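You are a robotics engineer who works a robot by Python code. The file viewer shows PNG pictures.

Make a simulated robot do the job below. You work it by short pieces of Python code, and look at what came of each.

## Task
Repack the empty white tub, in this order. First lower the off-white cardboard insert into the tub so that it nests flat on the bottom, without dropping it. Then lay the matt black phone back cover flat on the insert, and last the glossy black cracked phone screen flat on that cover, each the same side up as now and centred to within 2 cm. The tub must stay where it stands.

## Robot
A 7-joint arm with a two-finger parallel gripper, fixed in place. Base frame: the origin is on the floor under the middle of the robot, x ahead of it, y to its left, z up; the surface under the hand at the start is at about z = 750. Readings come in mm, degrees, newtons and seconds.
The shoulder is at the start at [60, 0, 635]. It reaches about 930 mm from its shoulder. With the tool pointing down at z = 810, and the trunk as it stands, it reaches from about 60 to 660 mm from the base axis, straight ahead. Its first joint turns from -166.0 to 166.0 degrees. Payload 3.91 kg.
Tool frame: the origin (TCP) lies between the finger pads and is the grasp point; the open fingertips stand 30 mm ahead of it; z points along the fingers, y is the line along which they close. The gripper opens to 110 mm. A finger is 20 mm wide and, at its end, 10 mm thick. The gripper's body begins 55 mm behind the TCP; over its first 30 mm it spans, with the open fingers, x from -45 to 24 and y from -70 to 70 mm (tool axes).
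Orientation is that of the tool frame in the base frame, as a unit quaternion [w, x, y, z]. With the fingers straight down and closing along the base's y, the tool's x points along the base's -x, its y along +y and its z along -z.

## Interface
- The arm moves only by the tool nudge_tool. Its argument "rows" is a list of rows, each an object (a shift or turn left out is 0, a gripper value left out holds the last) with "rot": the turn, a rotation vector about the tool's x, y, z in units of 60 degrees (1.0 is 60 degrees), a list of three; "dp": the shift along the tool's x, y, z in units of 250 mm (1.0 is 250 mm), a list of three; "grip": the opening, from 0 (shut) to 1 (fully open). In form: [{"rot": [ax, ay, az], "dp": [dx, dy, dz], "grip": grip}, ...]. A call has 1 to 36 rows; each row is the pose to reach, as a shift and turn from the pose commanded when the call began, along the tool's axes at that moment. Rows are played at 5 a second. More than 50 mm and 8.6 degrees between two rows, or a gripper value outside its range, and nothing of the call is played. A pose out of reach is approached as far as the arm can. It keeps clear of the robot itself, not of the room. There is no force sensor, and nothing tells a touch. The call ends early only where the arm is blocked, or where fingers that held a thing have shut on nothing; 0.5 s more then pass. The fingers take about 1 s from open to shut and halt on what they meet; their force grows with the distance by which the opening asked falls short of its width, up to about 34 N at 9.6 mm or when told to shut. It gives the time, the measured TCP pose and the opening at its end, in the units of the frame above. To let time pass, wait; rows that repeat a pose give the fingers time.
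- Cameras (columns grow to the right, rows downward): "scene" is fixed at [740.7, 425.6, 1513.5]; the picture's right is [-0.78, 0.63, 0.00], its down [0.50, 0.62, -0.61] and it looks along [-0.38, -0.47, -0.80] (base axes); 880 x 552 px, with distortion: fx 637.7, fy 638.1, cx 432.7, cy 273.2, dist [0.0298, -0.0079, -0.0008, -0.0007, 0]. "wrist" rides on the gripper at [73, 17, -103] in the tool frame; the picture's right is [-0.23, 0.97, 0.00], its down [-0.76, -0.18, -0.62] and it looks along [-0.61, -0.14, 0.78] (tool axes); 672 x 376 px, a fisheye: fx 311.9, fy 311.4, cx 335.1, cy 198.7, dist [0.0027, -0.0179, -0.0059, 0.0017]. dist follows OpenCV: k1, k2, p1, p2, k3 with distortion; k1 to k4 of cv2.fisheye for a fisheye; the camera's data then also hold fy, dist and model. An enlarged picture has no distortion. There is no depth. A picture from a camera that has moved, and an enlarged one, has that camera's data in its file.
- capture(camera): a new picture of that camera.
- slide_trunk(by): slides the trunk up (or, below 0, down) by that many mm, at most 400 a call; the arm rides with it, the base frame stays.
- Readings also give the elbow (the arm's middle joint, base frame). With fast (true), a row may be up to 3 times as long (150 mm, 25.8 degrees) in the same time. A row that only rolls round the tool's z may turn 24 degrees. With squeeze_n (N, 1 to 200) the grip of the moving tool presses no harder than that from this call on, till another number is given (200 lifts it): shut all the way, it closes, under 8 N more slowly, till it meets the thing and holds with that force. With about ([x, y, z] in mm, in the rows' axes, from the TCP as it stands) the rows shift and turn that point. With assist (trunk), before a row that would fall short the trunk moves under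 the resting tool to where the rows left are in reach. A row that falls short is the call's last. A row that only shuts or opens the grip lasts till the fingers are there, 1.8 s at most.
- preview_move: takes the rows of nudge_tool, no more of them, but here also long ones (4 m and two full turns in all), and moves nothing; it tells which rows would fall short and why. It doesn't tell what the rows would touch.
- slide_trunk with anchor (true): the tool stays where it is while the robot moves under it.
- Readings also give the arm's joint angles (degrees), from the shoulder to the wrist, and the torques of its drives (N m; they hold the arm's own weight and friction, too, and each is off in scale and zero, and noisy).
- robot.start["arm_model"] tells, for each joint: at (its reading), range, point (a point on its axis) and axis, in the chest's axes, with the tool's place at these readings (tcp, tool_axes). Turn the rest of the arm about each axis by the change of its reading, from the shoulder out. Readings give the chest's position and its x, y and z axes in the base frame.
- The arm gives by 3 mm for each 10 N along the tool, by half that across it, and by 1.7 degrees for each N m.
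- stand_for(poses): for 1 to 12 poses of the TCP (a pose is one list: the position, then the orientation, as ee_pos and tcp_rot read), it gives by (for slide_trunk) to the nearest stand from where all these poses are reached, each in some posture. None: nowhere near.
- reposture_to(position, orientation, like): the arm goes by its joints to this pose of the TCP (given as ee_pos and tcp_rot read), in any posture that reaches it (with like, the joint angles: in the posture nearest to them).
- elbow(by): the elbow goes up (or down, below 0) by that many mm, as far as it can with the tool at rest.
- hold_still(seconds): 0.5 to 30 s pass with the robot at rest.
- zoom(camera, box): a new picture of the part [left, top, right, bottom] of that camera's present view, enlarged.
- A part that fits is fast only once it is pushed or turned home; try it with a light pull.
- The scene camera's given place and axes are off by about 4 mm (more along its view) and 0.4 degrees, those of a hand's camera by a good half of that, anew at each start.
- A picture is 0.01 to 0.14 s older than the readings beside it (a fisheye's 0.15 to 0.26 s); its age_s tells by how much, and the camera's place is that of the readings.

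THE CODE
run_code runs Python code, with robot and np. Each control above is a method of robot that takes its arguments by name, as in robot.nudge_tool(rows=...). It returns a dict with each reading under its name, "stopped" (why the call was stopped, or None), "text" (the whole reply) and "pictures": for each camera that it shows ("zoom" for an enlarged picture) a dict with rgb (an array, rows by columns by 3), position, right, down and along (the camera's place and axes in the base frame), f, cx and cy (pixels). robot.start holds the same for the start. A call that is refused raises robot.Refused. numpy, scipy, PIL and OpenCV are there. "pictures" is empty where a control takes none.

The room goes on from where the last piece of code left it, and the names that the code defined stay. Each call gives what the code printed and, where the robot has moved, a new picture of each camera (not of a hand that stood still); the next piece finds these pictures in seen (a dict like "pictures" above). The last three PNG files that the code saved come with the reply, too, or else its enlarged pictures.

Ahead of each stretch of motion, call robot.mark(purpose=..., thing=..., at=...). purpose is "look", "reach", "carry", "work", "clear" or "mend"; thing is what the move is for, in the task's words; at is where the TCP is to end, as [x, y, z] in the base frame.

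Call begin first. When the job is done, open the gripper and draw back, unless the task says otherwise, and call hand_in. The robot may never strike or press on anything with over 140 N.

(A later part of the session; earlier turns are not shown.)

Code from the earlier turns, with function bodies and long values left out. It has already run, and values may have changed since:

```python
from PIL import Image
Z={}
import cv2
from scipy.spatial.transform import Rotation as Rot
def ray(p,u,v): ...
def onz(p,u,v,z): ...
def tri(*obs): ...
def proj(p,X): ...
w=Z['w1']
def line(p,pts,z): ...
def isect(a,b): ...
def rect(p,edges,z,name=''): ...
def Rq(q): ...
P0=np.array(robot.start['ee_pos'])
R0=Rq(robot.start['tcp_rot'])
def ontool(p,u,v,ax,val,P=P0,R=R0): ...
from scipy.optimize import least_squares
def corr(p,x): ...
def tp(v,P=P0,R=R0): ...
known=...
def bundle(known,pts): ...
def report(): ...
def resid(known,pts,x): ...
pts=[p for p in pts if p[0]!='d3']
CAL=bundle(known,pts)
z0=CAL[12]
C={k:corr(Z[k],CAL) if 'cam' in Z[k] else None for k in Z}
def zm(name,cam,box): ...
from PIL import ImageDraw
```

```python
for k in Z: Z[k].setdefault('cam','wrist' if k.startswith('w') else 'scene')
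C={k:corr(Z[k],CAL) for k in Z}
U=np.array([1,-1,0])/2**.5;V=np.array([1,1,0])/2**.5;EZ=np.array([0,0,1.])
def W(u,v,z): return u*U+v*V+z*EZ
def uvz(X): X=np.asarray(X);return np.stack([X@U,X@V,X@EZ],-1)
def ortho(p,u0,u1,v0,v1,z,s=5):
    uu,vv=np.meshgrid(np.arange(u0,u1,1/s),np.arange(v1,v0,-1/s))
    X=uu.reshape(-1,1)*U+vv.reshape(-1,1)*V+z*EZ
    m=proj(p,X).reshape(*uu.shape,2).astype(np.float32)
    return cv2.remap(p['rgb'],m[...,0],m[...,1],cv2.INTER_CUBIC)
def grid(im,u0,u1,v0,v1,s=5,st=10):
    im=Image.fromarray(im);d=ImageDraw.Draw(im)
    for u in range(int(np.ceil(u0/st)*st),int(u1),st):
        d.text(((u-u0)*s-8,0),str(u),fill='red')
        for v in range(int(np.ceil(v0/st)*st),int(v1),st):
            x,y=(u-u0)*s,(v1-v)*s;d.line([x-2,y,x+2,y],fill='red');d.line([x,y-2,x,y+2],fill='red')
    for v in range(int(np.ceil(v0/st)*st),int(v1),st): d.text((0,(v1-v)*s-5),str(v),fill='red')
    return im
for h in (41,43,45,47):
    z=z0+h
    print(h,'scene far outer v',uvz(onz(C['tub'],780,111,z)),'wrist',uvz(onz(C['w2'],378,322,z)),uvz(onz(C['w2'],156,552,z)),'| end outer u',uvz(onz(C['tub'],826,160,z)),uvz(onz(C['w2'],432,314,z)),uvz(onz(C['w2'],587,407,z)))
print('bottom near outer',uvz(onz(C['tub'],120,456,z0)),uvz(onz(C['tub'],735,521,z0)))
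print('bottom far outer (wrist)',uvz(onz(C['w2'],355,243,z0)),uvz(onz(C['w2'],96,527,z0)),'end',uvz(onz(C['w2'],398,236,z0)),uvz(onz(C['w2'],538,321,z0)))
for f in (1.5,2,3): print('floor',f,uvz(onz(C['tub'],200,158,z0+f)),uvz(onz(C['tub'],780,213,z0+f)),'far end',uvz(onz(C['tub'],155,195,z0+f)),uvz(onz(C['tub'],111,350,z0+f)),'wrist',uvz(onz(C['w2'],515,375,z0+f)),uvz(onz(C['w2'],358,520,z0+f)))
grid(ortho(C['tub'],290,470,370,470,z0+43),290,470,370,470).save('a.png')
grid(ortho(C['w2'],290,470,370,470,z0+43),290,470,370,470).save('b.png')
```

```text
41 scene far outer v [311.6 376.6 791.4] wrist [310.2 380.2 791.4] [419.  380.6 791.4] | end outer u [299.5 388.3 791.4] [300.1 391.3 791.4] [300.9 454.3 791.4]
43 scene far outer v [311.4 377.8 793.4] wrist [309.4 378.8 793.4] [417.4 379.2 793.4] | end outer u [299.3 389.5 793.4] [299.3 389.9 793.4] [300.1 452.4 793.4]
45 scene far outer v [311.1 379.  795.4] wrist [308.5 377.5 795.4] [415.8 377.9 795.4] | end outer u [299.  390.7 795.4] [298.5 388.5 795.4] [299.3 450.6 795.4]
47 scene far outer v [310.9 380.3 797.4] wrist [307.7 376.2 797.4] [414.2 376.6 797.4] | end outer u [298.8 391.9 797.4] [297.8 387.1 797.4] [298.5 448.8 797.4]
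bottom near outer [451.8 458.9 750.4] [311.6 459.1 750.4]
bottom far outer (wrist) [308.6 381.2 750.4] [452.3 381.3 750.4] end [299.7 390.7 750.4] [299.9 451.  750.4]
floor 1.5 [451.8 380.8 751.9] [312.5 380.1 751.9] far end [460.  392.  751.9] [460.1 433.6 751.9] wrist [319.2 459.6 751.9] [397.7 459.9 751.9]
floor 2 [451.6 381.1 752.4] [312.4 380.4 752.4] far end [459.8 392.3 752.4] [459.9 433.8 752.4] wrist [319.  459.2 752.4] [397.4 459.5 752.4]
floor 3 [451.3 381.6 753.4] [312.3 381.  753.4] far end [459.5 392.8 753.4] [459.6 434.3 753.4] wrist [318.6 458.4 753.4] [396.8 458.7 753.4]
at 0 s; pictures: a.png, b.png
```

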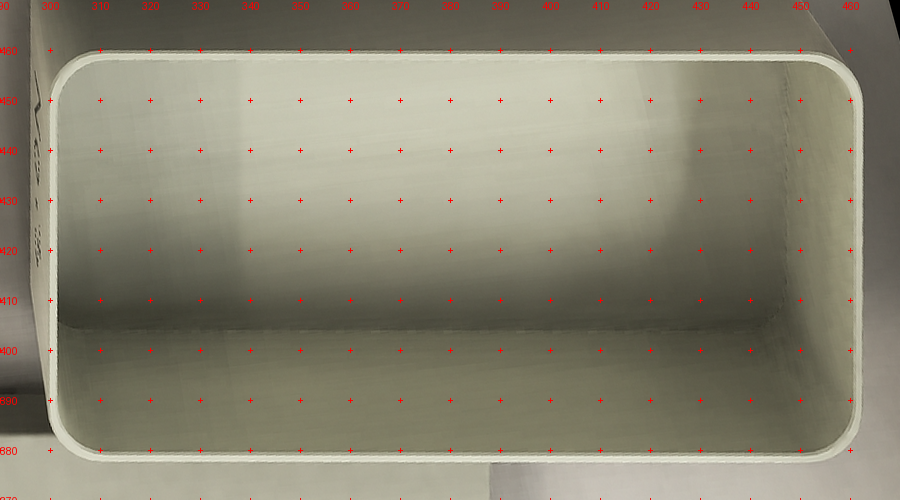

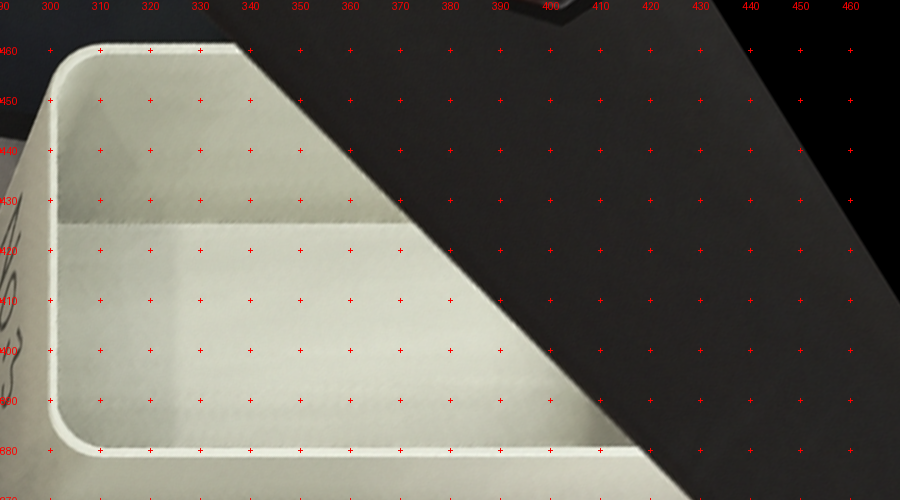

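```python
from scipy.interpolate import PchipInterpolator
def ori(lean=0,yaw=0,roll=0):
    # lean>0: top of the hand leans to +u (far end of a held thing goes down)
    B=np.stack([-U,V,-EZ],1)
    return Rot.from_rotvec(np.radians(yaw)*EZ).as_matrix()@Rot.from_rotvec(np.radians(roll)*U).as_matrix()@Rot.from_rotvec(np.radians(lean)*V).as_matrix()@B
S={'P':P0.copy(),'R':R0.copy(),'g':1.0,'last':robot.start}
def plan(wps,speed=140,rspeed=35,nmin=3):
    Ps=[S['P']]+[w[0] for w in wps];Rs=[S['R']]+[w[1] for w in wps]
    gs=[S['g']]
    for w_ in wps: gs.append(w_[2]/110 if len(w_)>2 and w_[2] is not None else gs[-1])
    Y=np.array([np.r_[S['R'].T@(p-S['P']),Rot.from_matrix(S['R'].T@r).as_rotvec(degrees=True),g] for p,r,g in zip(Ps,Rs,gs)])
    Yw=Y.copy();Yw[:,:3]=uvz(np.array(Ps))
    d=np.maximum(np.maximum(np.linalg.norm(np.diff(Y[:,:3],axis=0),axis=1)/speed,np.linalg.norm(np.diff(Y[:,3:6],axis=0),axis=1)/rspeed),1e-3)
    t=np.r_[0,np.cumsum(d)];f=PchipInterpolator(t,Yw)
    n=min(36,max(nmin,int(np.ceil(t[-1]*1.5*5))));s=np.arange(1,n+1)/n;y=f((3*s**2-2*s**3)*t[-1])
    return [{'dp':(S['R'].T@(W(*r[:3])-S['P'])/250).tolist(),'rot':(r[3:6]/60).tolist(),'grip':float(np.clip(r[6],0,1))} for r in y],gs[-1]
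def state(r):
    S['last']=r;P=np.array(r['ee_pos']);R=Rq(r['tcp_rot'])
    if 'wrist' in r.get('pictures',{}):
        R=camM(r['pictures']['wrist'])@MC.T
    S['mP'],S['mR']=P,R
    e=Rot.from_matrix(R@ori().T).as_rotvec(degrees=True)
    print('t',r['time'],'stop',r['stopped'],'tip uvz',uvz(P+30*R[:,2]),'cmd tip',uvz(S['P']+30*S['R'][:,2]),'roll/lean/yaw',np.round(uvz(e),2).tolist(),'open',r['opening'],'\n  q',r['joint angles'],'tau',r['joint torques'])
def camM(p): return np.stack([p['right'],p['down'],p['along']],1)
MC=R0.T@camM(robot.start['pictures']['wrist'])
def go(wps,speed=140,rspeed=35,nmin=3,**kw):
    rows,g=plan(wps,speed,rspeed,nmin)
    r=robot.nudge_tool(rows=rows,**kw);S['P'],S['R'],S['g']=np.array(wps[-1][0]),wps[-1][1],g;state(r);return r
def grip(mm,n=1,**kw):
    r=robot.nudge_tool(rows=[{'grip':mm/110}]*n,**kw);S['g']=mm/110;state(r);return r
def tipto(u,v,z,R): return W(u,v,z)-30*R[:,2]
def quat(R): q=Rot.from_matrix(R).as_quat();return [q[3],*q[:3]]
Rg=ori(-12.5);Pg=tipto(256.2,329.9,761.6,Rg)
print(robot.stand_for(poses=[[*Pg,*quat(Rg)],[*tipto(316,419,795,ori()),*quat(ori())],[*tipto(378,419,768,ori()),*quat(ori())],[*tipto(378,419,825,ori()),*quat(ori())],[*tipto(287,519,825,ori(0,-9)),*quat(ori(0,-9))],[*tipto(245,240,750,ori()),*quat(ori())]])['text'])
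wp=[(Pg+[0,0,28],Rg,84)]
print(robot.preview_move(rows=plan(wp)[0])['text'])
robot.mark(purpose='reach',thing='off-white cardboard insert',at=Pg.tolist())
r=go(wp,speed=170)
```

```text
by: 0.0
every row is in reach
t 3.2 stop None tip uvz [255.7 329.7 791.3] cmd tip [256.2 329.9 789.6] roll/lean/yaw [0.21, -12.22, 0.18] open 84.1 
  q [2.5, -9.0, 15.0, 103.2, -7.9, 78.7, 58.4] tau [-0.53, -6.2, -0.17, -8.05, -0.1, -0.05, 0.01]
at 3 s; pictures: scene, wrist
```

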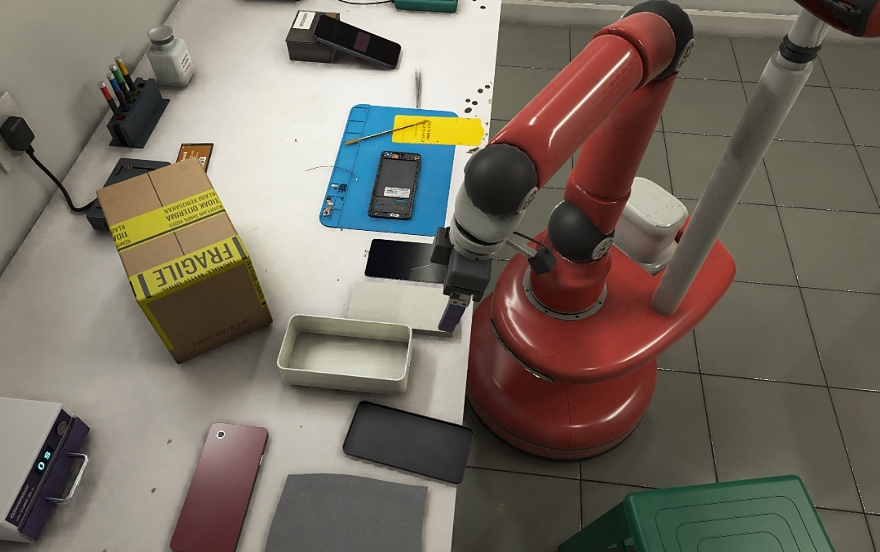

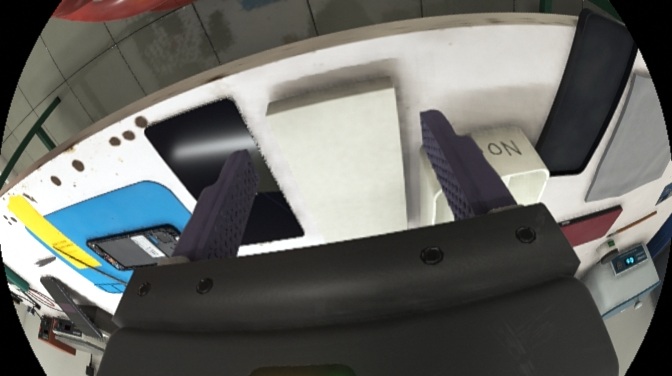

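```python
r=robot.capture(camera='wrist');print(r['text']);print(r['pictures']['wrist']['position'],seen['wrist']['position'])
zm('wa','wrist',[225,55,455,200]);zm('wb','wrist',[95,85,260,190]);zm('ga','scene',[400,270,500,345]);
P1,R1=S['mP'],camM(Z['wa'])@MC.T
for k in ('wa','wb','ga'):
    q=corr(Z[k],CAL);print(k,Z[k]['rgb'].shape)
    for i,(n,t,o) in enumerate(pts): print('  ',n,proj(q,CAL[13+3*i:16+3*i])[0],end='')
    print('\n tips',[proj(q,tp([x,y*42,30],P1,R1))[0] for y in (-1,1) for x in (10,-10)])
```

```text
taken
[355.  134.2 906.2] [355.  134.2 906.2]
wa (672, 672, 3)
   spot1 [-373.8  371.6]   spot2 [-313.2  356.5]   spot3 [-267.2  317.8]   dot [306.9 688.7]   yel [-342.9  431.8]   d2 [409.1 647.9]   ins FR [143.2 329.8]   ins NR [494.9 250.5]   crackA [ 33.9 480.7]   crackB [125.4 541.5]
 tips [array([ 93.7, 413.8]), array([134.3, 500.4]), array([560.2, 312.1]), array([565.4, 414.3])]
wb (672, 672, 3)
   spot1 [153.9 374.8]   spot2 [217.1 359. ]   spot3 [265.1 318.7]   dot [863.6 705.5]   yel [186.1 437.5]   d2 [970.2 662.9]   ins FR [693.  331.2]   ins NR [1059.6  248.5]   crackA [579.  488.5]   crackB [674.4 551.9]
 tips [array([641.4, 418.8]), array([683.7, 509.1]), array([1127.8,  312.8]), array([1133.1,  419.3])]
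ga (548, 880, 3)
   spot1 [ 594.4 -274.1]   spot2 [ 588.7 -216.7]   spot3 [ 610.6 -151.5]   dot [-379.5   72. ]   yel [ 519.9 -310.4]   d2 [-335.6  252.7]   ins FR [495.5 146.1]   ins NR [460.2 456.7]   crackA [303.1 -39.7]   crackB [152.   -3.5]
 tips [array([510.6,  42.2]), array([408.7,  19.9]), array([470.5, 414.8]), array([362.5, 392.1])]
at 3 s; pictures: 025_zoom.png, 026_zoom.png, 027_zoom.png
```

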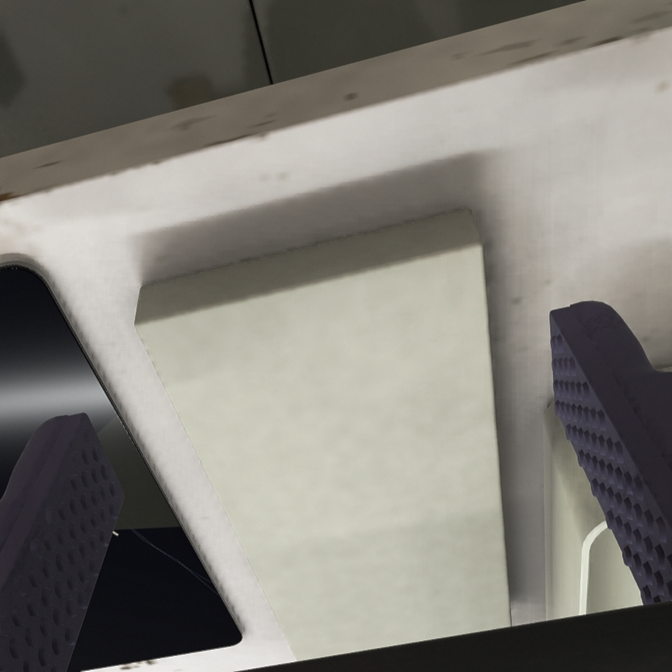

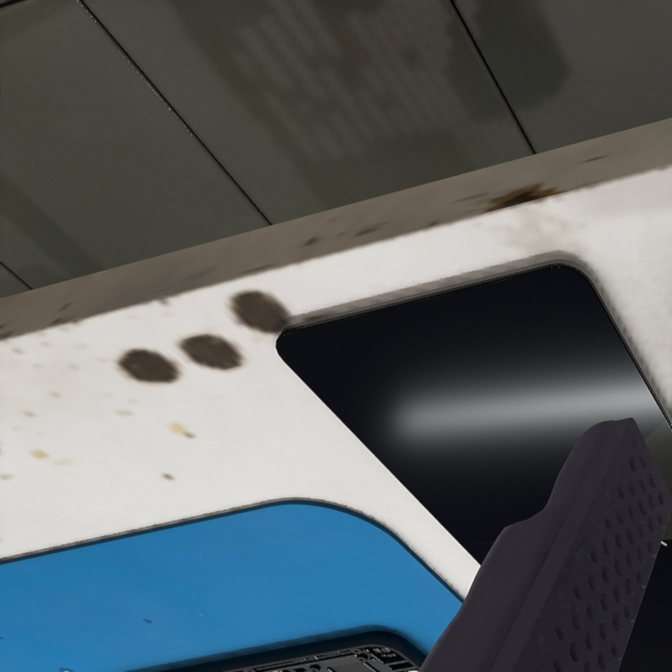

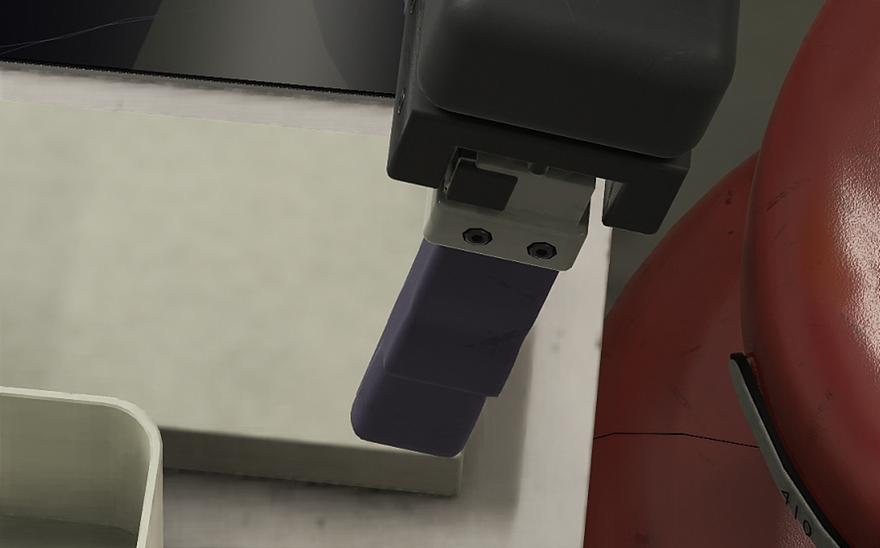

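```python
for k in Z: Z[k].setdefault('shot',1 if k in('wa','wb','ga') else 0)
SH={0:(P0,R0),1:(P1,R1)}
# fingertip observations: picture,u,v,tool point
kn=[(Z['g'],268,303,[-10,-55,30]),(Z['g'],315,278,[10,-55,30]),(Z['g2'],316,453,[-10,55,30]),
    (Z['w5'],517,122,[10,-55,30]),(Z['w5'],583,247,[-10,-55,30]),(Z['w6'],57,178,[10,55,30]),(Z['w6'],57,320,[-10,55,30]),
    (Z['wa'],88,412,[10,-42,30]),(Z['wa'],125,498,[-10,-42,30]),(Z['wa'],550,310,[10,42,30]),(Z['wa'],555,410,[-10,42,30]),
    (Z['ga'],404,450,[0,51,29.5])]
PT={n:[t,list(o)] for n,t,o in pts}
PT['spot1'][1].append((Z['wb'],148,366));PT['spot2'][1].append((Z['wb'],212,352));PT['spot3'][1].append((Z['wb'],260,311));PT['yel'][1].append((Z['wb'],178,429))
PT['ins FR'][1].append((Z['wa'],135,324));PT['ins NR'][1].append((Z['wa'],483,244));PT['crackB'][1].append((Z['wa'],117,535))
PT['d3']=[1,[(Z['wb'],168,477),(w,58,107)]]
PT['d4']=[1,[(Z['wa'],283,176),(Z['w4'],406,234),(Z['tb'],831,307)]]
PT['d4']=[1,[(Z['wa'],283,176),(Z['w4'],406,234)]]
PT['big1']=[1,[(Z['mat'],718,321),(Z['wmat'],510.5,400.5)]];PT['big2']=[1,[(Z['mat'],717,401),(Z['wmat'],569,435.5)]]
def cor(p,x=None):
    x=CX if x is None else x
    q=corr(p,x['cam'])
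    q['f']=p['f']*(1+x['f'][0 if p['cam']=='scene' else 1])
    if 'fy' in q: q['fy']=p['fy']*q['f']/p['f']
    if p['cam']=='wrist' and p.get('shot') in x['shot']:
        q=corr(q,np.r_[np.zeros(6),x['shot'][p['shot']][:6]])
    return q
def bundle2(fs=0.004):
    names=list(PT);X0=np.array([tri(*[(corr(p,CAL),u,v) for p,u,v in PT[n][1]])[0] for n in names]);ns=len(SH)
    def un(x): return {'cam':x[:12],'f':x[12:14],'z':x[14],'shot':{k:x[15+7*i:22+7*i] for i,k in enumerate(SH)},'X':dict(zip(names,x[15+7*ns:].reshape(-1,3)))}
    def res(x):
        d=un(x);r=[x[:12]/np.array([4,4,8,.4,.4,.4,2.2,2.2,4,.25,.25,.25]),d['f']/fs]
        for s in d['shot'].values(): r.append(s/np.array([.3,.3,.3,.1,.1,.1,.4]))
        def e(q,u,v,X,s):
            dist=(X-q['position'])@q['along'];return (proj(q,X)[0]-[u,v])/q['f']*dist/s
        for p,u,v,T in kn:
            T=np.array(T,float);T[1]+=d['shot'][p['shot']][6]
            r.append(e(cor({**p,'shot':None},d),u,v,tp(T,*SH[p['shot']]),0.7 if p['cam']=='scene' else 0.3))
        for n in names:
            t,o=PT[n];X=d['X'][n]
            for p,u,v in o: r.append(e(cor(p,d),u,v,X,0.35))
            if t: r.append([(X[2]-d['z'])/0.1])
        return np.concatenate(r)
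    s=least_squares(res,np.r_[np.zeros(14),750,np.zeros(7*ns),X0.ravel()]);d=un(s.x);sd=un(np.sqrt(np.diag(np.linalg.inv(s.jac.T@s.jac))))
    print('cam',np.round(d['cam'],2).tolist(),'f',np.round(d['f'],4).tolist(),'table',round(d['z'],2),'+-',round(sd['z'],2),'cost',s.cost,len(s.fun),'max',np.abs(s.fun).max(),np.abs(s.fun).argmax())
    print({k:np.round(v,2).tolist() for k,v in d['shot'].items()})
    for n in names:
        if not PT[n][0]: print(n,uvz(d['X'][n]),sd['X'][n])
    return d
CX=bundle2(0.0005);CX=bundle2(0.01)
z0=CX['z'];C={k:cor(Z[k]) for k in Z};report()
for k in ('wa',):
    print('insert bottom edge on table',uvz(onz(C[k],143,286,z0)),uvz(onz(C[k],470,208,z0)))
```

```text
cam [-1.8, 1.22, 15.49, -0.45, 0.06, -0.25, 0.16, 0.18, 4.06, 0.2, -0.3, -0.02] f [0.0, 0.0] table 749.68 +- 0.72 cost 29.39299835486168 132 max 2.4935765347411314 35
{0: [-0.09, -0.15, 0.03, 0.09, -0.06, -0.03, 0.74], 1: [0.0, 0.17, -0.16, -0.06, -0.01, -0.05, -0.55]}
ins FR [246.4 293.3 763.6] [0.4 0.5 0.8]
ins NR [246.5 364.  763.7] [0.5 0.5 0.8]
crackA [289.6 243.9 752.6] [0.5 0.6 0.9]
crackB [318.6 256.6 752.5] [0.5 0.6 0.8]
cam [-2.18, 1.79, 8.78, -0.41, 0.09, -0.26, 0.12, 0.19, 3.83, 0.21, -0.29, -0.02] f [0.0086, 0.0017] table 749.84 +- 0.74 cost 28.57040193652906 132 max 2.51237592824508 35
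{0: [-0.08, -0.17, 0.05, 0.1, -0.05, -0.03, 0.74], 1: [-0.01, 0.19, -0.16, -0.06, -0.02, -0.05, -0.56]}
ins FR [246.4 293.3 763.8] [0.4 0.5 0.8]
ins NR [246.5 364.  763.8] [0.5 0.5 0.8]
crackA [289.5 244.  752.8] [0.5 0.6 0.9]
crackB [318.5 256.6 752.8] [0.5 0.6 0.8]
tub outer 792.8397211997909 c [563.4  27. ] sides [161.7  82.  161.7  81.2] ang [135.1  44.6 134.8  44.6]
tub inner 792.8397211997909 c [563.3  26.9] sides [158.2  78.6 158.3  78. ] ang [135.1  44.7 134.9  44.6]
ins 763.8397211997909 c [458.4   6.4] sides [146.6  70.7 146.   70.7] ang [135.   44.9 135.   45.4]
scr 752.3397211997909 c [387.7 -49.8] sides [150.5  70.6 149.9  71.1] ang [134.9  44.5 135.   45. ]
cover 756.8397211997909 c [568.2 163.7] sides [148.8  70.6 149.4  70.8] ang [126.   36.1 126.   35.6]
insert bottom edge on table [246.7 293.6 749.8] [246.6 363.7 749.8]
at 3 s; pictures: none, as the robot has not moved
```

```python
r=go([(tipto(256.0,328.8,759.8,Rg),Rg,80)],speed=60)
print(uvz(np.array([tp([x,y*35.4,30],S['mP'],S['mR']) for y in (-1,1) for x in (10,-10)])))
```

```text
t 4.5 stop None tip uvz [256.1 329.6 762. ] cmd tip [256.  328.8 759.8] roll/lean/yaw [0.22, -12.84, 0.28] open 81.0 
  q [2.4, -9.3, 15.3, 108.3, -8.5, 73.7, 59.5] tau [-0.21, -5.77, -0.39, -7.68, -0.09, -0.2, -0.02]
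[[246.5 294.1 759.7]
 [266.  294.2 764.2]
 [246.1 364.9 759.9]
 [265.6 365.  764.4]]
at 4 s; pictures: scene, wrist
```

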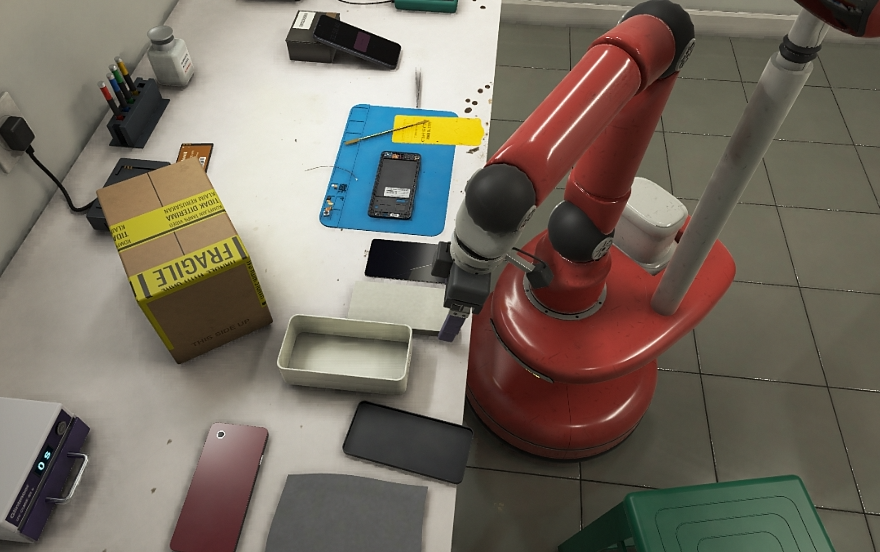

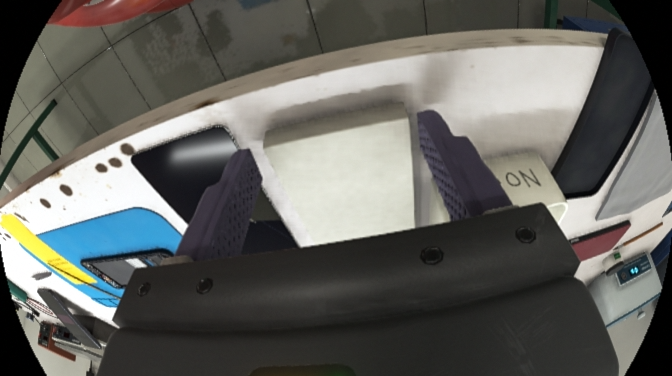

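```python
def shot(n,*items):
    for name,cam,box in items:
        zm(name,cam,box)['shot']=n
    SH[n]=(S['mP'].copy(),S['mR'].copy())
def pred(k):
    q=cor(Z[k]);h,w_=q['rgb'].shape[:2]
    print(k,[(n,proj(q,X)[0]) for n,X in CX['X'].items() if 0<proj(q,X)[0][0]<w_ and 0<proj(q,X)[0][1]<h])
    o=S['last']['opening']/2
    print(' tips',[proj(q,tp([x,y*o,30],S['mP'],S['mR']))[0] for y in (-1,1) for x in (10,-10)],'back',proj(q,tp([0,o+9,29.5],S['mP'],S['mR']))[0])
shot(2,('wc','wrist',[225,70,455,200]),('wd','wrist',[35,110,260,220]),('gb','scene',[400,280,500,355]))
for k in ('wc','wd','gb'): pred(k)
```

```text
wc [('ins FR', array([111.5, 402.3])), ('ins NR', array([515.1, 316.5])), ('crackB', array([100. , 602.6])), ('d4', array([282.8, 236.5]))]
 tips [array([ 92.1, 392.1]), array([133.2, 480.3]), array([547.1, 292.3]), array([554.5, 395.8])] back [605.  336.4]
wd [('spot1', array([306.8, 374.1])), ('spot2', array([348.9, 364.6])), ('spot3', array([379.1, 339.9])), ('yel', array([331.9, 411.2])), ('ins FR', array([666.9, 352.2])), ('crackA', array([595.7, 440.5])), ('crackB', array([659.8, 475.8])), ('d3', array([327.2, 438.9])), ('big1', array([ 84. , 446.5])), ('big2', array([180.9, 416.5]))]
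 tips [array([654.9, 345.9]), array([680.3, 400.3]), array([935.6, 284.3]), array([940.2, 348.2])] back [971.4 311.5]
gb [('ins FR', array([495.5,  73.5])), ('ins NR', array([461. , 383.7])), ('d4', array([556.1, 274.3]))]
 tips [array([496.2,  67.7]), array([396.9,  45.4]), array([459.6, 422.8]), array([354.6, 400.2])] back [403.2 452.1]
at 4 s; pictures: 030_zoom.png, 031_zoom.png, 032_zoom.png
```

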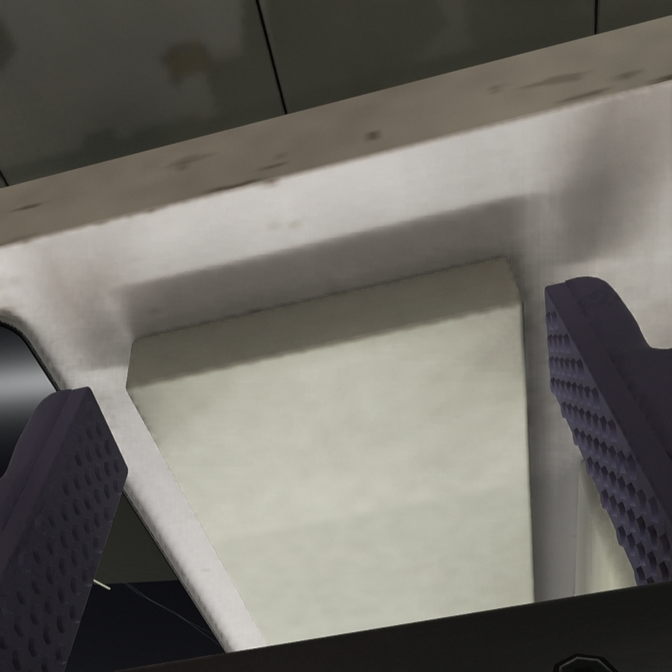

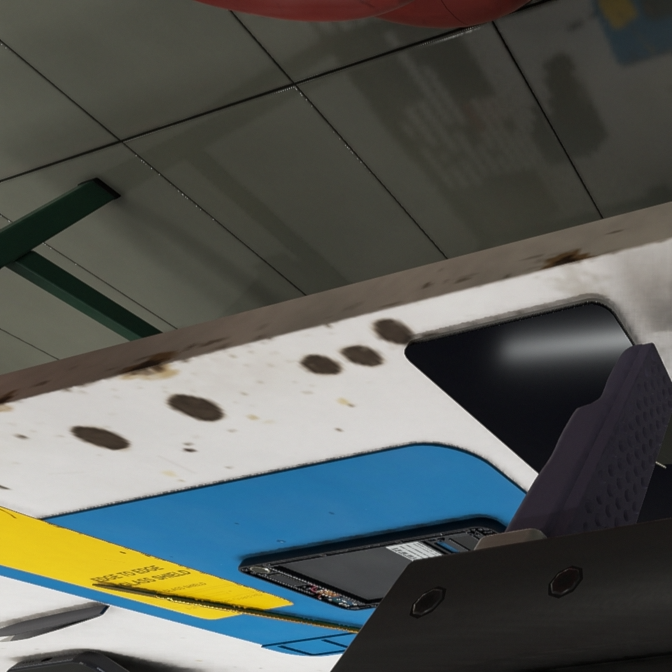

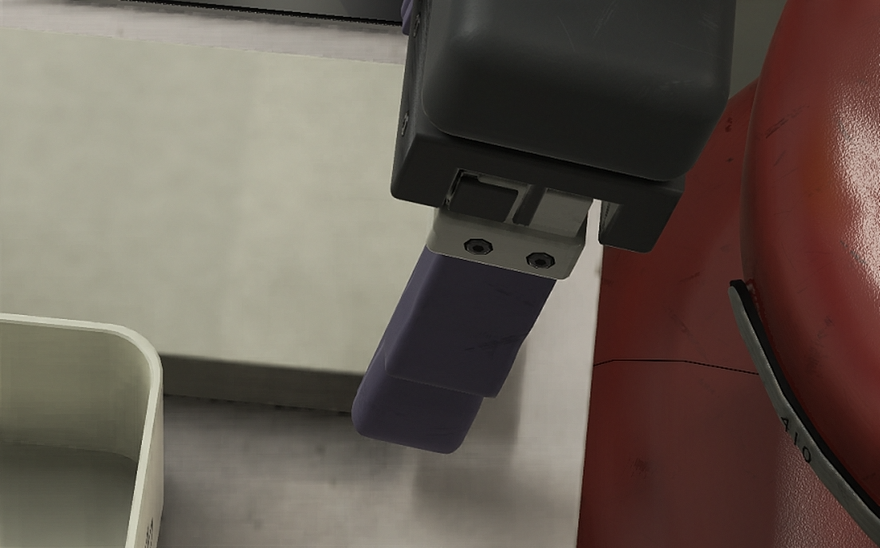

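```python
kn+=[(Z['wc'],91,387,[10,-40.3,30]),(Z['wc'],129,472,[-10,-40.3,30]),(Z['wc'],545,286,[10,40.3,30]),(Z['wc'],550,389,[-10,40.3,30]),(Z['gb'],403,447,[0,49.3,29.5])]
for n,k,u_,v_ in [('ins FR','wc',126,388),('ins NR','wc',522,302),('crackB','wc',110,589),('d4','wc',293,224),('spot1','wd',321,364),('spot2','wd',362,355),('spot3','wd',393,331),('yel','wd',344,402),('d3','wd',339,430),('big1','wd',101,438),('big2','wd',196,407)]:
    PT[n][1].append((Z[k],u_,v_))
def truepose(n,x=None):
    x=CX if x is None else x
    P,R=SH[n]
    if n not in x['shot']: return P,R
    s=x['shot'][n];return P+s[:3],Rot.from_rotvec(np.radians(s[3:6])).as_matrix()@R
def cor(p,x=None):
    x=CX if x is None else x
    q=corr(p,x['cam']);q['f']=p['f']*(1+x['f'][0 if p['cam']=='scene' else 1])
    if 'fy' in q: q['fy']=p['fy']*q['f']/p['f']
    if p['cam']=='wrist' and p.get('shot') in x['shot']:
        P,R=SH[p['shot']];Pt,Rt=truepose(p['shot'],x);D=Rt@np.linalg.inv(R)
        q['position']=Pt+D@(q['position']-P)
        for a in ('right','down','along'): q[a]=D@q[a]
    return q
def bundle2(fs=0.001,sp=.5,sr=.3,verbose=False):
    names=list(PT);X0=np.array([tri(*[(cor(p),u,v) for p,u,v in PT[n][1]])[0] for n in names]);ns=len(SH);lab=[]
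    def un(x): return {'cam':x[:12],'f':x[12:14],'z':x[14],'shot':{k:x[15+7*i:22+7*i] for i,k in enumerate(SH)},'X':dict(zip(names,x[15+7*ns:].reshape(-1,3)))}
    def res(x):
        lab.clear()
        d=un(x);r=[x[:12]/np.array([4,4,8,.4,.4,.4,2.2,2.2,4,.25,.25,.25]),d['f']/fs]
        for s in d['shot'].values(): r.append(s/np.array([sp,sp,sp,sr,sr,sr,.4]))
        def e(q,u,v,X,s,l):
            dist=(X-q['position'])@q['along'];a=(proj(q,X)[0]-[u,v])/q['f']*dist;lab.append((l,q['cam'],q['shot'],a));return a/s
        for p,u,v,T in kn:
            T=np.array(T,float);T[1]+=d['shot'][p['shot']][6]
            r.append(e(cor(p,d),u,v,tp(T,*truepose(p['shot'],d)),0.6 if p['cam']=='scene' else 0.3,'tip'))
        for n in names:
            t,o=PT[n];X=d['X'][n]
            for p,u,v in o: r.append(e(cor(p,d),u,v,X,0.35,n))
            if t: r.append([(X[2]-d['z'])/0.1])
        return np.concatenate(r)
    s=least_squares(res,np.r_[np.zeros(14),750,np.zeros(7*ns),X0.ravel()]);d=un(s.x);sd=un(np.sqrt(np.diag(np.linalg.inv(s.jac.T@s.jac))));res(s.x)
    print('cam',np.round(d['cam'],2).tolist(),'f',np.round(d['f'],4).tolist(),'table',round(d['z'],2),'+-',round(sd['z'],2),'cost',s.cost,len(s.fun),'max',np.abs(s.fun).max(),np.abs(s.fun).argmax())
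    print({k:np.round(np.r_[uvz(v[:3]),uvz(v[3:6]),v[6]],2).tolist() for k,v in d['shot'].items()})
    for n in names:
        if not PT[n][0]: print(n,uvz(d['X'][n]),sd['X'][n])
    if verbose: print([l for l in lab if np.abs(l[3]).max()>.5])
    return d
for k in ('w1','wa','wc'):
    P,R=SH[Z[k]['shot']];print(R.T@(Z[k]['position']-P),Rot.from_matrix(R.T@camM(Z[k])@MC.T).as_rotvec(degrees=True))
print(np.round(Rot.from_matrix(Rq(S['last']['tcp_rot'])@S['mR'].T).as_rotvec(degrees=True),2).tolist())
CX=bundle2(verbose=True)
print(uvz(np.array([tp([x,y*35.4,30],*truepose(2)) for y in (-1,1) for x in (10,-10)])))
```

```text
[  73.1   18.3 -104.7] [-0. -0.  0.]
[  73.4   16.6 -103.1] [ 0. -0.  0.]
[  73.5   17.6 -102.9] [0.1 0.3 0.2]
[0.0, 0.0, 0.0]
cam [-0.76, 0.43, 14.71, -0.56, -0.02, -0.31, -0.14, 0.57, 3.9, 0.17, -0.18, 0.03] f [0.0001, 0.0003] table 748.52 +- 0.66 cost 81.10618296268174 171 max 3.922629458717646 62
{0: [0.13, 0.14, -0.78, -0.26, 0.1, 0.0, 0.72], 1: [-0.11, 0.7, -0.54, -0.02, 0.08, 0.04, -0.58], 2: [-0.03, -0.81, 1.38, -0.53, 0.0, -0.22, -0.18]}
ins FR [246.6 294.1 762.7] [0.4 0.5 0.7]
ins NR [246.5 364.7 762.9] [0.5 0.5 0.7]
crackA [289.8 244.6 751.7] [0.5 0.6 0.8]
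crackB [318.9 257.2 751.4] [0.5 0.6 0.7]
[('tip', 'scene', 0, array([ 0.7, -0.5])), ('tip', 'wrist', 0, array([-0.2, -1.2])), ('tip', 'wrist', 0, array([ 0.2, -0.7])), ('tip', 'wrist', 0, array([-0.5, -0.9])), ('tip', 'wrist', 0, array([-0.5, -0.5])), ('tip', 'scene', 1, array([ 0.7, -0.7])), ('tip', 'wrist', 2, array([0.8, 1.2])), ('tip', 'wrist', 2, array([-0.1,  0.7])), ('tip', 'wrist', 2, array([0.3, 0.8])), ('tip', 'scene', 2, array([ 0.1, -1.8]))]
[[246.3 293.  761.4]
 [265.8 293.1 765.9]
 [246.2 363.8 761. ]
 [265.7 363.9 765.4]]
at 4 s; pictures: none, as the robot has not moved
```

```python
TC=np.array([73.2,17.2,-103.2])
def pose_from_cam(p):
    R=Rot.from_matrix(camM(p)@MC.T).as_matrix();return p['position']-R@TC,R
RD={k:v for k,v in SH.items()}
for n,k in enumerate(('w1','wa','wc')):
    SH[n]=pose_from_cam(Z[k]);print(uvz(SH[n][0]+30*SH[n][1][:,2]),uvz(SH[n][0]-RD[n][0]),np.round(uvz(Rot.from_matrix(SH[n][1]@ori().T).as_rotvec(degrees=True)),2).tolist())
for sp,sr in ((.05,.02),(.5,.2)):
    CX=bundle2(sp=sp,sr=sr,verbose=True)
    print(uvz(np.array([tp([x,y*35.4,30],*truepose(2)) for y in (-1,1) for x in (10,-10)])))
```

```text
[248.  224.1 956.4] [-0.7  0.8  1.5] [-0.15, 0.06, 45.0]
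[255.5 329.  791.1] [-0.2 -0.6 -0.1] [0.04, -12.0, 0.12]
[255.2 329.4 761.3] [-0.7 -0.1 -0.7] [0.14, -12.57, 0.05]
cam [-0.27, -2.69, 7.1, -0.77, -0.07, -0.26, 1.09, 1.23, 3.11, 0.47, -0.59, -0.06] f [-0.0, 0.0003] table 746.48 +- 0.29 cost 252.0254942450019 171 max 5.211182963785155 105
{0: [0.01, -0.02, -0.01, -0.01, -0.0, 0.01, -0.07], 1: [0.04, 0.22, -0.17, 0.1, -0.01, 0.03, 0.14], 2: [-0.05, -0.21, 0.18, -0.1, 0.01, -0.04, 0.04]}
ins FR [246.8 293.9 761.4] [0.3 0.3 0.5]
ins NR [246.8 365.2 761.7] [0.3 0.3 0.5]
crackA [290.3 243.8 750.1] [0.4 0.4 0.6]
crackB [319.8 256.5 749.5] [0.3 0.4 0.4]
[('tip', 'scene', 0, array([ 0.8, -0.4])), ('tip', 'scene', 0, array([-0.6, -0.3])), ('tip', 'wrist', 0, array([-0.1,  0.5])), ('tip', 'wrist', 1, array([ 0.7, -0.2])), ('tip', 'scene', 1, array([ 0.9, -2. ])), ('tip', 'wrist', 2, array([0.7, 0.1])), ('tip', 'wrist', 2, array([-0.5, -0. ])), ('tip', 'scene', 2, array([ 1. , -1.1])), ('spot1', 'wrist', 1, array([ 1.6, -0.7])), ('spot1', 'wrist', 2, array([-1.3,  0.8])), ('spot2', 'wrist', 1, array([ 1.3, -1. ])), ('spot2', 'wrist', 2, array([-1.2,  0.7])), ('spot3', 'wrist', 1, array([ 1.3, -0.8])), ('spot3', 'wrist', 2, array([-1.4,  0.5])), ('yel', 'wrist', 0, array([-0.2, -0.7])), ('yel', 'wrist', 1, array([ 1.8, -0.7])), ('yel', 'wrist', 2, array([-1.1,  0.7])), ('ins FR', 'wrist', 1, array([ 0.6, -0.7])), ('ins FR', 'wrist', 2, array([-1.2,  0.7])), ('ins NR', 'wrist', 1, array([ 0.2, -0.7])), ('ins NR', 'wrist', 2, array([-0.6,  0.8])), ('crackB', 'wrist', 0, array([-0.1, -0.5])), ('crackB', 'wrist', 1, array([ 1.1, -0.7])), ('crackB', 'wrist', 2, array([-0.9,  1.1])), ('d3', 'wrist', 1, array([ 1.5, -0.9])), ('d3', 'wrist', 2, array([-1.2,  0.7])), ('d4', 'wrist', 1, array([ 0.7, -0.6])), ('d4', 'wrist', 2, array([-0.6,  0.4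])), ('big1', 'wrist', 0, array([0.2, 0.7])), ('big2', 'wrist', 2, array([-0.5,  0.5]))]
[[245.4 293.8 759.3]
 [264.9 293.8 763.6]
 [245.4 364.6 759.3]
 [264.9 364.6 763.7]]
cam [-0.59, -1.34, 12.24, -0.67, -0.02, -0.32, 0.09, 0.48, 3.29, 0.18, -0.25, 0.02] f [0.0001, 0.0002] table 748.57 +- 0.64 cost 45.506430914780225 171 max 2.976605725880599 30
{0: [0.01, 0.17, -0.9, -0.16, 0.08, 0.03, -0.06], 1: [-0.05, 0.72, -0.57, 0.05, 0.02, 0.08, 0.04], 2: [0.03, -0.85, 1.49, -0.4, -0.0, -0.16, 0.02]}
ins FR [246.3 294.2 762.9] [0.4 0.5 0.7]
ins NR [246.2 364.9 763.1] [0.5 0.5 0.7]
crackA [289.6 244.6 751.7] [0.5 0.6 0.8]
crackB [318.7 257.3 751.5] [0.5 0.6 0.7]
[('tip', 'scene', 0, array([ 0.7, -0.6])), ('tip', 'scene', 1, array([ 0.6, -0.7])), ('tip', 'wrist', 2, array([ 0.1, -0.5])), ('tip', 'wrist', 2, array([0.6, 0.1])), ('tip', 'scene', 2, array([ 0.4, -1.6]))]
[[245.4 293.  760.8]
 [265.  293.  765.1]
 [245.6 363.8 760.4]
 [265.1 363.8 764.8]]
at 4 s; pictures: none, as the robot has not moved
```

```python
r=robot.capture(camera='wrist');a=r['pictures']['wrist'];print(r.keys(),a['age_s'],a['position'],seen['wrist']['position'])
g=lambda p:cv2.cvtColor(p['rgb'],cv2.COLOR_RGB2GRAY).astype(np.float32)[60:220,20:230]
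print(cv2.phaseCorrelate(g(a),g(seen['wrist'])))
CX=bundle2(sp=1,sr=.4,verbose=True)
print(uvz(np.array([tp([x,y*35.4,30],*truepose(2)) for y in (-1,1) for x in (10,-10)])))
AM=robot.start['arm_model']
def fk(r):
    q=np.array(r['joint angles'])-AM['at'];P=np.array(AM['tcp']);R=np.array(AM['tool_axes']).T
    for i in range(6,-1,-1):
        ax=np.array(AM['axis'][i]);D=Rot.from_rotvec(np.radians(q[i])*ax/np.linalg.norm(ax)).as_matrix();p=np.array(AM['point'][i]);P=p+D@(P-p);R=D@R
    A=np.array(r['chest axes']).T
    return np.array(r['chest position'])+A@P,A@R
P,R=fk(S['last']);print('fk',uvz(P+30*R[:,2]),S['last']['chest position'],S['last']['trunk travel left (down, up)'])
```

```text
dict_keys(['stopped', 'text', 'taken', 'pictures']) 0.216 [354.3 135.4 875.4] [354.3 135.4 875.4]
((0.01131602757699568, 0.003636639465170788), 1.0030115065751253)
cam [-1.01, 0.11, 16.51, -0.57, 0.03, -0.32, -0.37, 0.19, 3.32, 0.07, -0.09, 0.09] f [0.0002, 0.0002] table 749.67 +- 0.9 cost 33.238336884239224 171 max 2.40669864801567 68
{0: [-0.06, 0.45, -1.8, -0.26, 0.04, 0.01, -0.04], 1: [-0.0, 0.68, -0.32, -0.13, 0.05, 0.03, 0.03], 2: [-0.02, -0.98, 2.33, -0.44, 0.07, -0.16, 0.03]}
ins FR [246.1 294.2 763.7] [0.7 0.7 0.9]
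ins NR [246.1 364.7 763.8] [0.7 0.7 0.9]
crackA [289.2 244.9 752.6] [0.7 0.8 1. ]
crackB [318.2 257.6 752.6] [0.7 0.9 0.9]
[('tip', 'scene', 0, array([ 0.5, -0.6])), ('tip', 'wrist', 2, array([0.6, 0.1])), ('tip', 'scene', 2, array([ 0.3, -1.4]))]
[[245.3 292.8 761.6]
 [264.9 292.8 766. ]
 [245.5 363.6 761.2]
 [265.  363.6 765.6]]
fk [254.8 327.3 762.1] [-0.8, 0.9, 634.3] [-190.0, 0.0]
at 4 s; pictures: none, as the robot has not moved
```

```python
r=go([(tipto(256.4,329.2,757.7,Rg),Rg,76)],speed=30,squeeze_n=14)
r=grip(0,squeeze_n=14)
def shot(n,*items):
    for name,cam,box in items: zm(name,cam,box)['shot']=n
    SH[n]=pose_from_cam([Z[i[0]] for i in items if i[1]=='wrist'][0])
    P,R=SH[n];print('cam tip',uvz(P+30*R[:,2]),np.round(uvz(Rot.from_matrix(R@ori().T).as_rotvec(degrees=True)),2).tolist())
shot(3,('we','wrist',[225,70,455,200]),('gc','scene',[400,280,500,355]))
```

```text
t 5.3 stop None tip uvz [256.  328.5 759.5] cmd tip [256.4 329.2 757.7] roll/lean/yaw [0.0, -12.3, 0.18] open 75.2 
  q [2.5, -9.1, 15.2, 108.7, -8.2, 73.5, 59.4] tau [-0.73, -5.71, 0.06, -7.67, -0.2, -0.18, 0.06]
t 6.0 stop None tip uvz [256.  328.4 759.5] cmd tip [256.4 329.2 757.7] roll/lean/yaw [-0.06, -12.45, 0.18] open 70.0 
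  q [2.5, -9.1, 15.2, 108.7, -8.3, 73.5, 59.5] tau [-0.59, -6.16, -0.07, -7.36, -0.09, -0.01, 0.04]
cam tip [256.7 329.2 757.9] [-0.16, -12.16, 0.2]
at 6 s; pictures: scene, wrist, 036_zoom.png, 037_zoom.png
```

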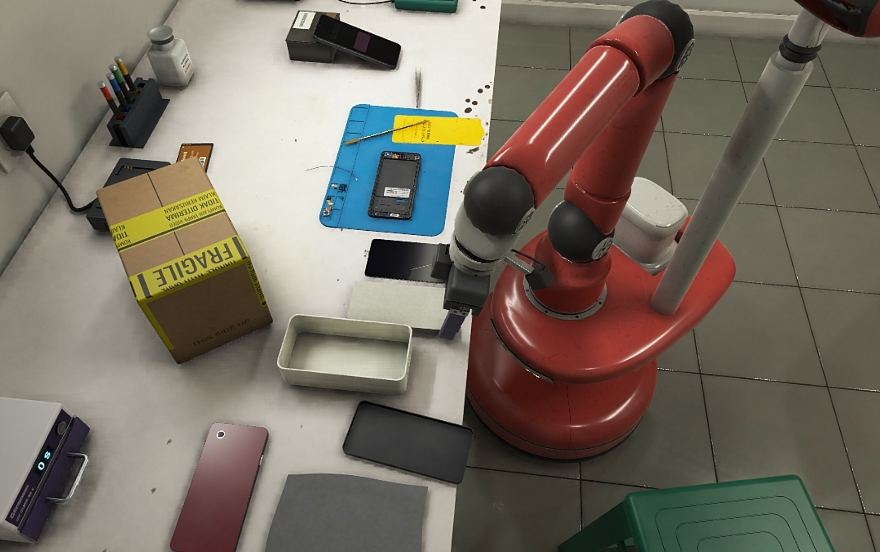

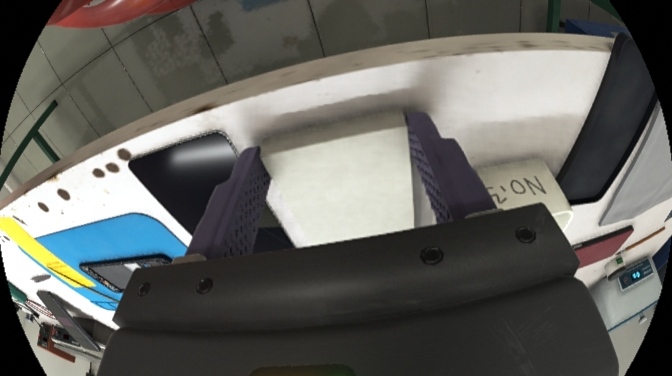

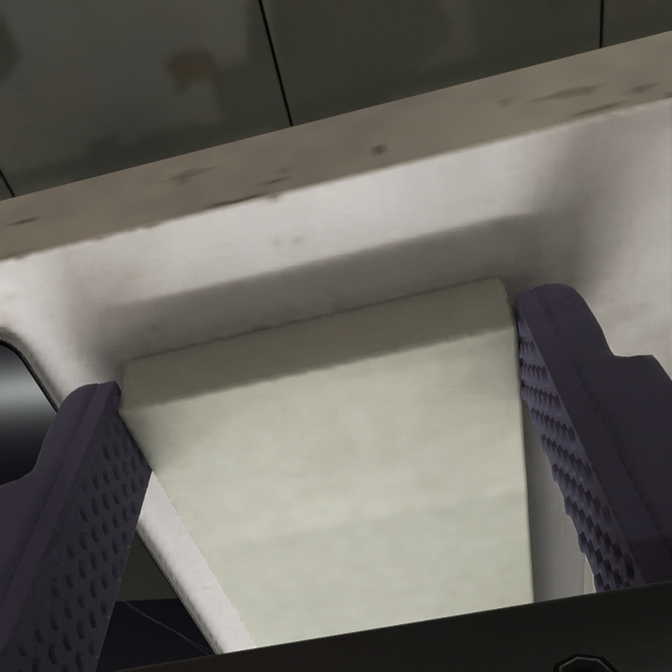

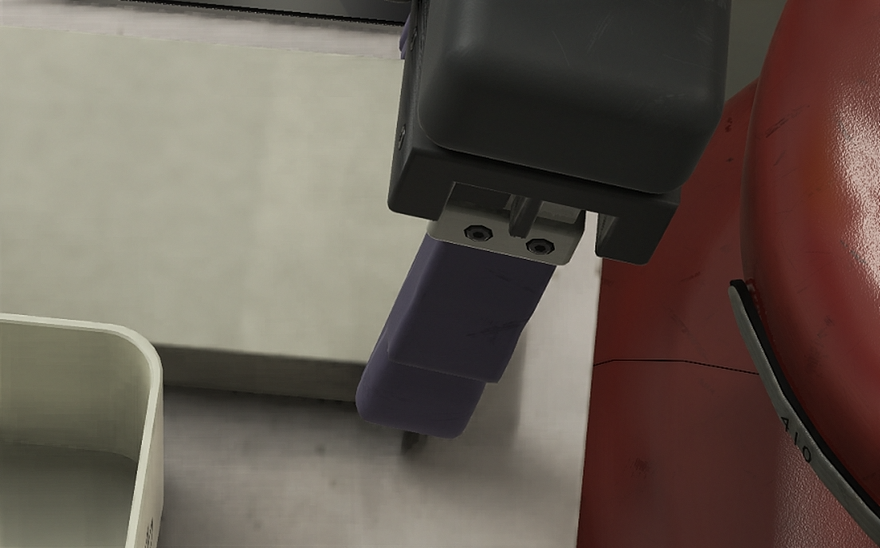

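```python
robot.mark(purpose='carry',thing='off-white cardboard insert',at=tipto(315,418,795,ori()).tolist())
r=go([(tipto(256.4,329.2,775,Rg),Rg),(tipto(262,331,817,Rg),Rg)],speed=70)
shot(4,('wf','wrist',[225,70,455,200]),('gd','scene',[330,255,490,355]))
```

```text
t 7.9 stop None tip uvz [259.9 331.2 817.5] cmd tip [262. 331. 817.] roll/lean/yaw [-0.11, -12.35, 0.18] open 69.8 
  q [2.7, -8.1, 14.8, 97.9, -8.3, 83.2, 57.4] tau [-0.42, -6.31, -0.09, -7.74, -0.17, -0.21, 0.06]
cam tip [261.4 330.6 817. ] [-0.32, -12.19, 0.17]
at 8 s; pictures: scene, wrist, 040_zoom.png, 041_zoom.png
```

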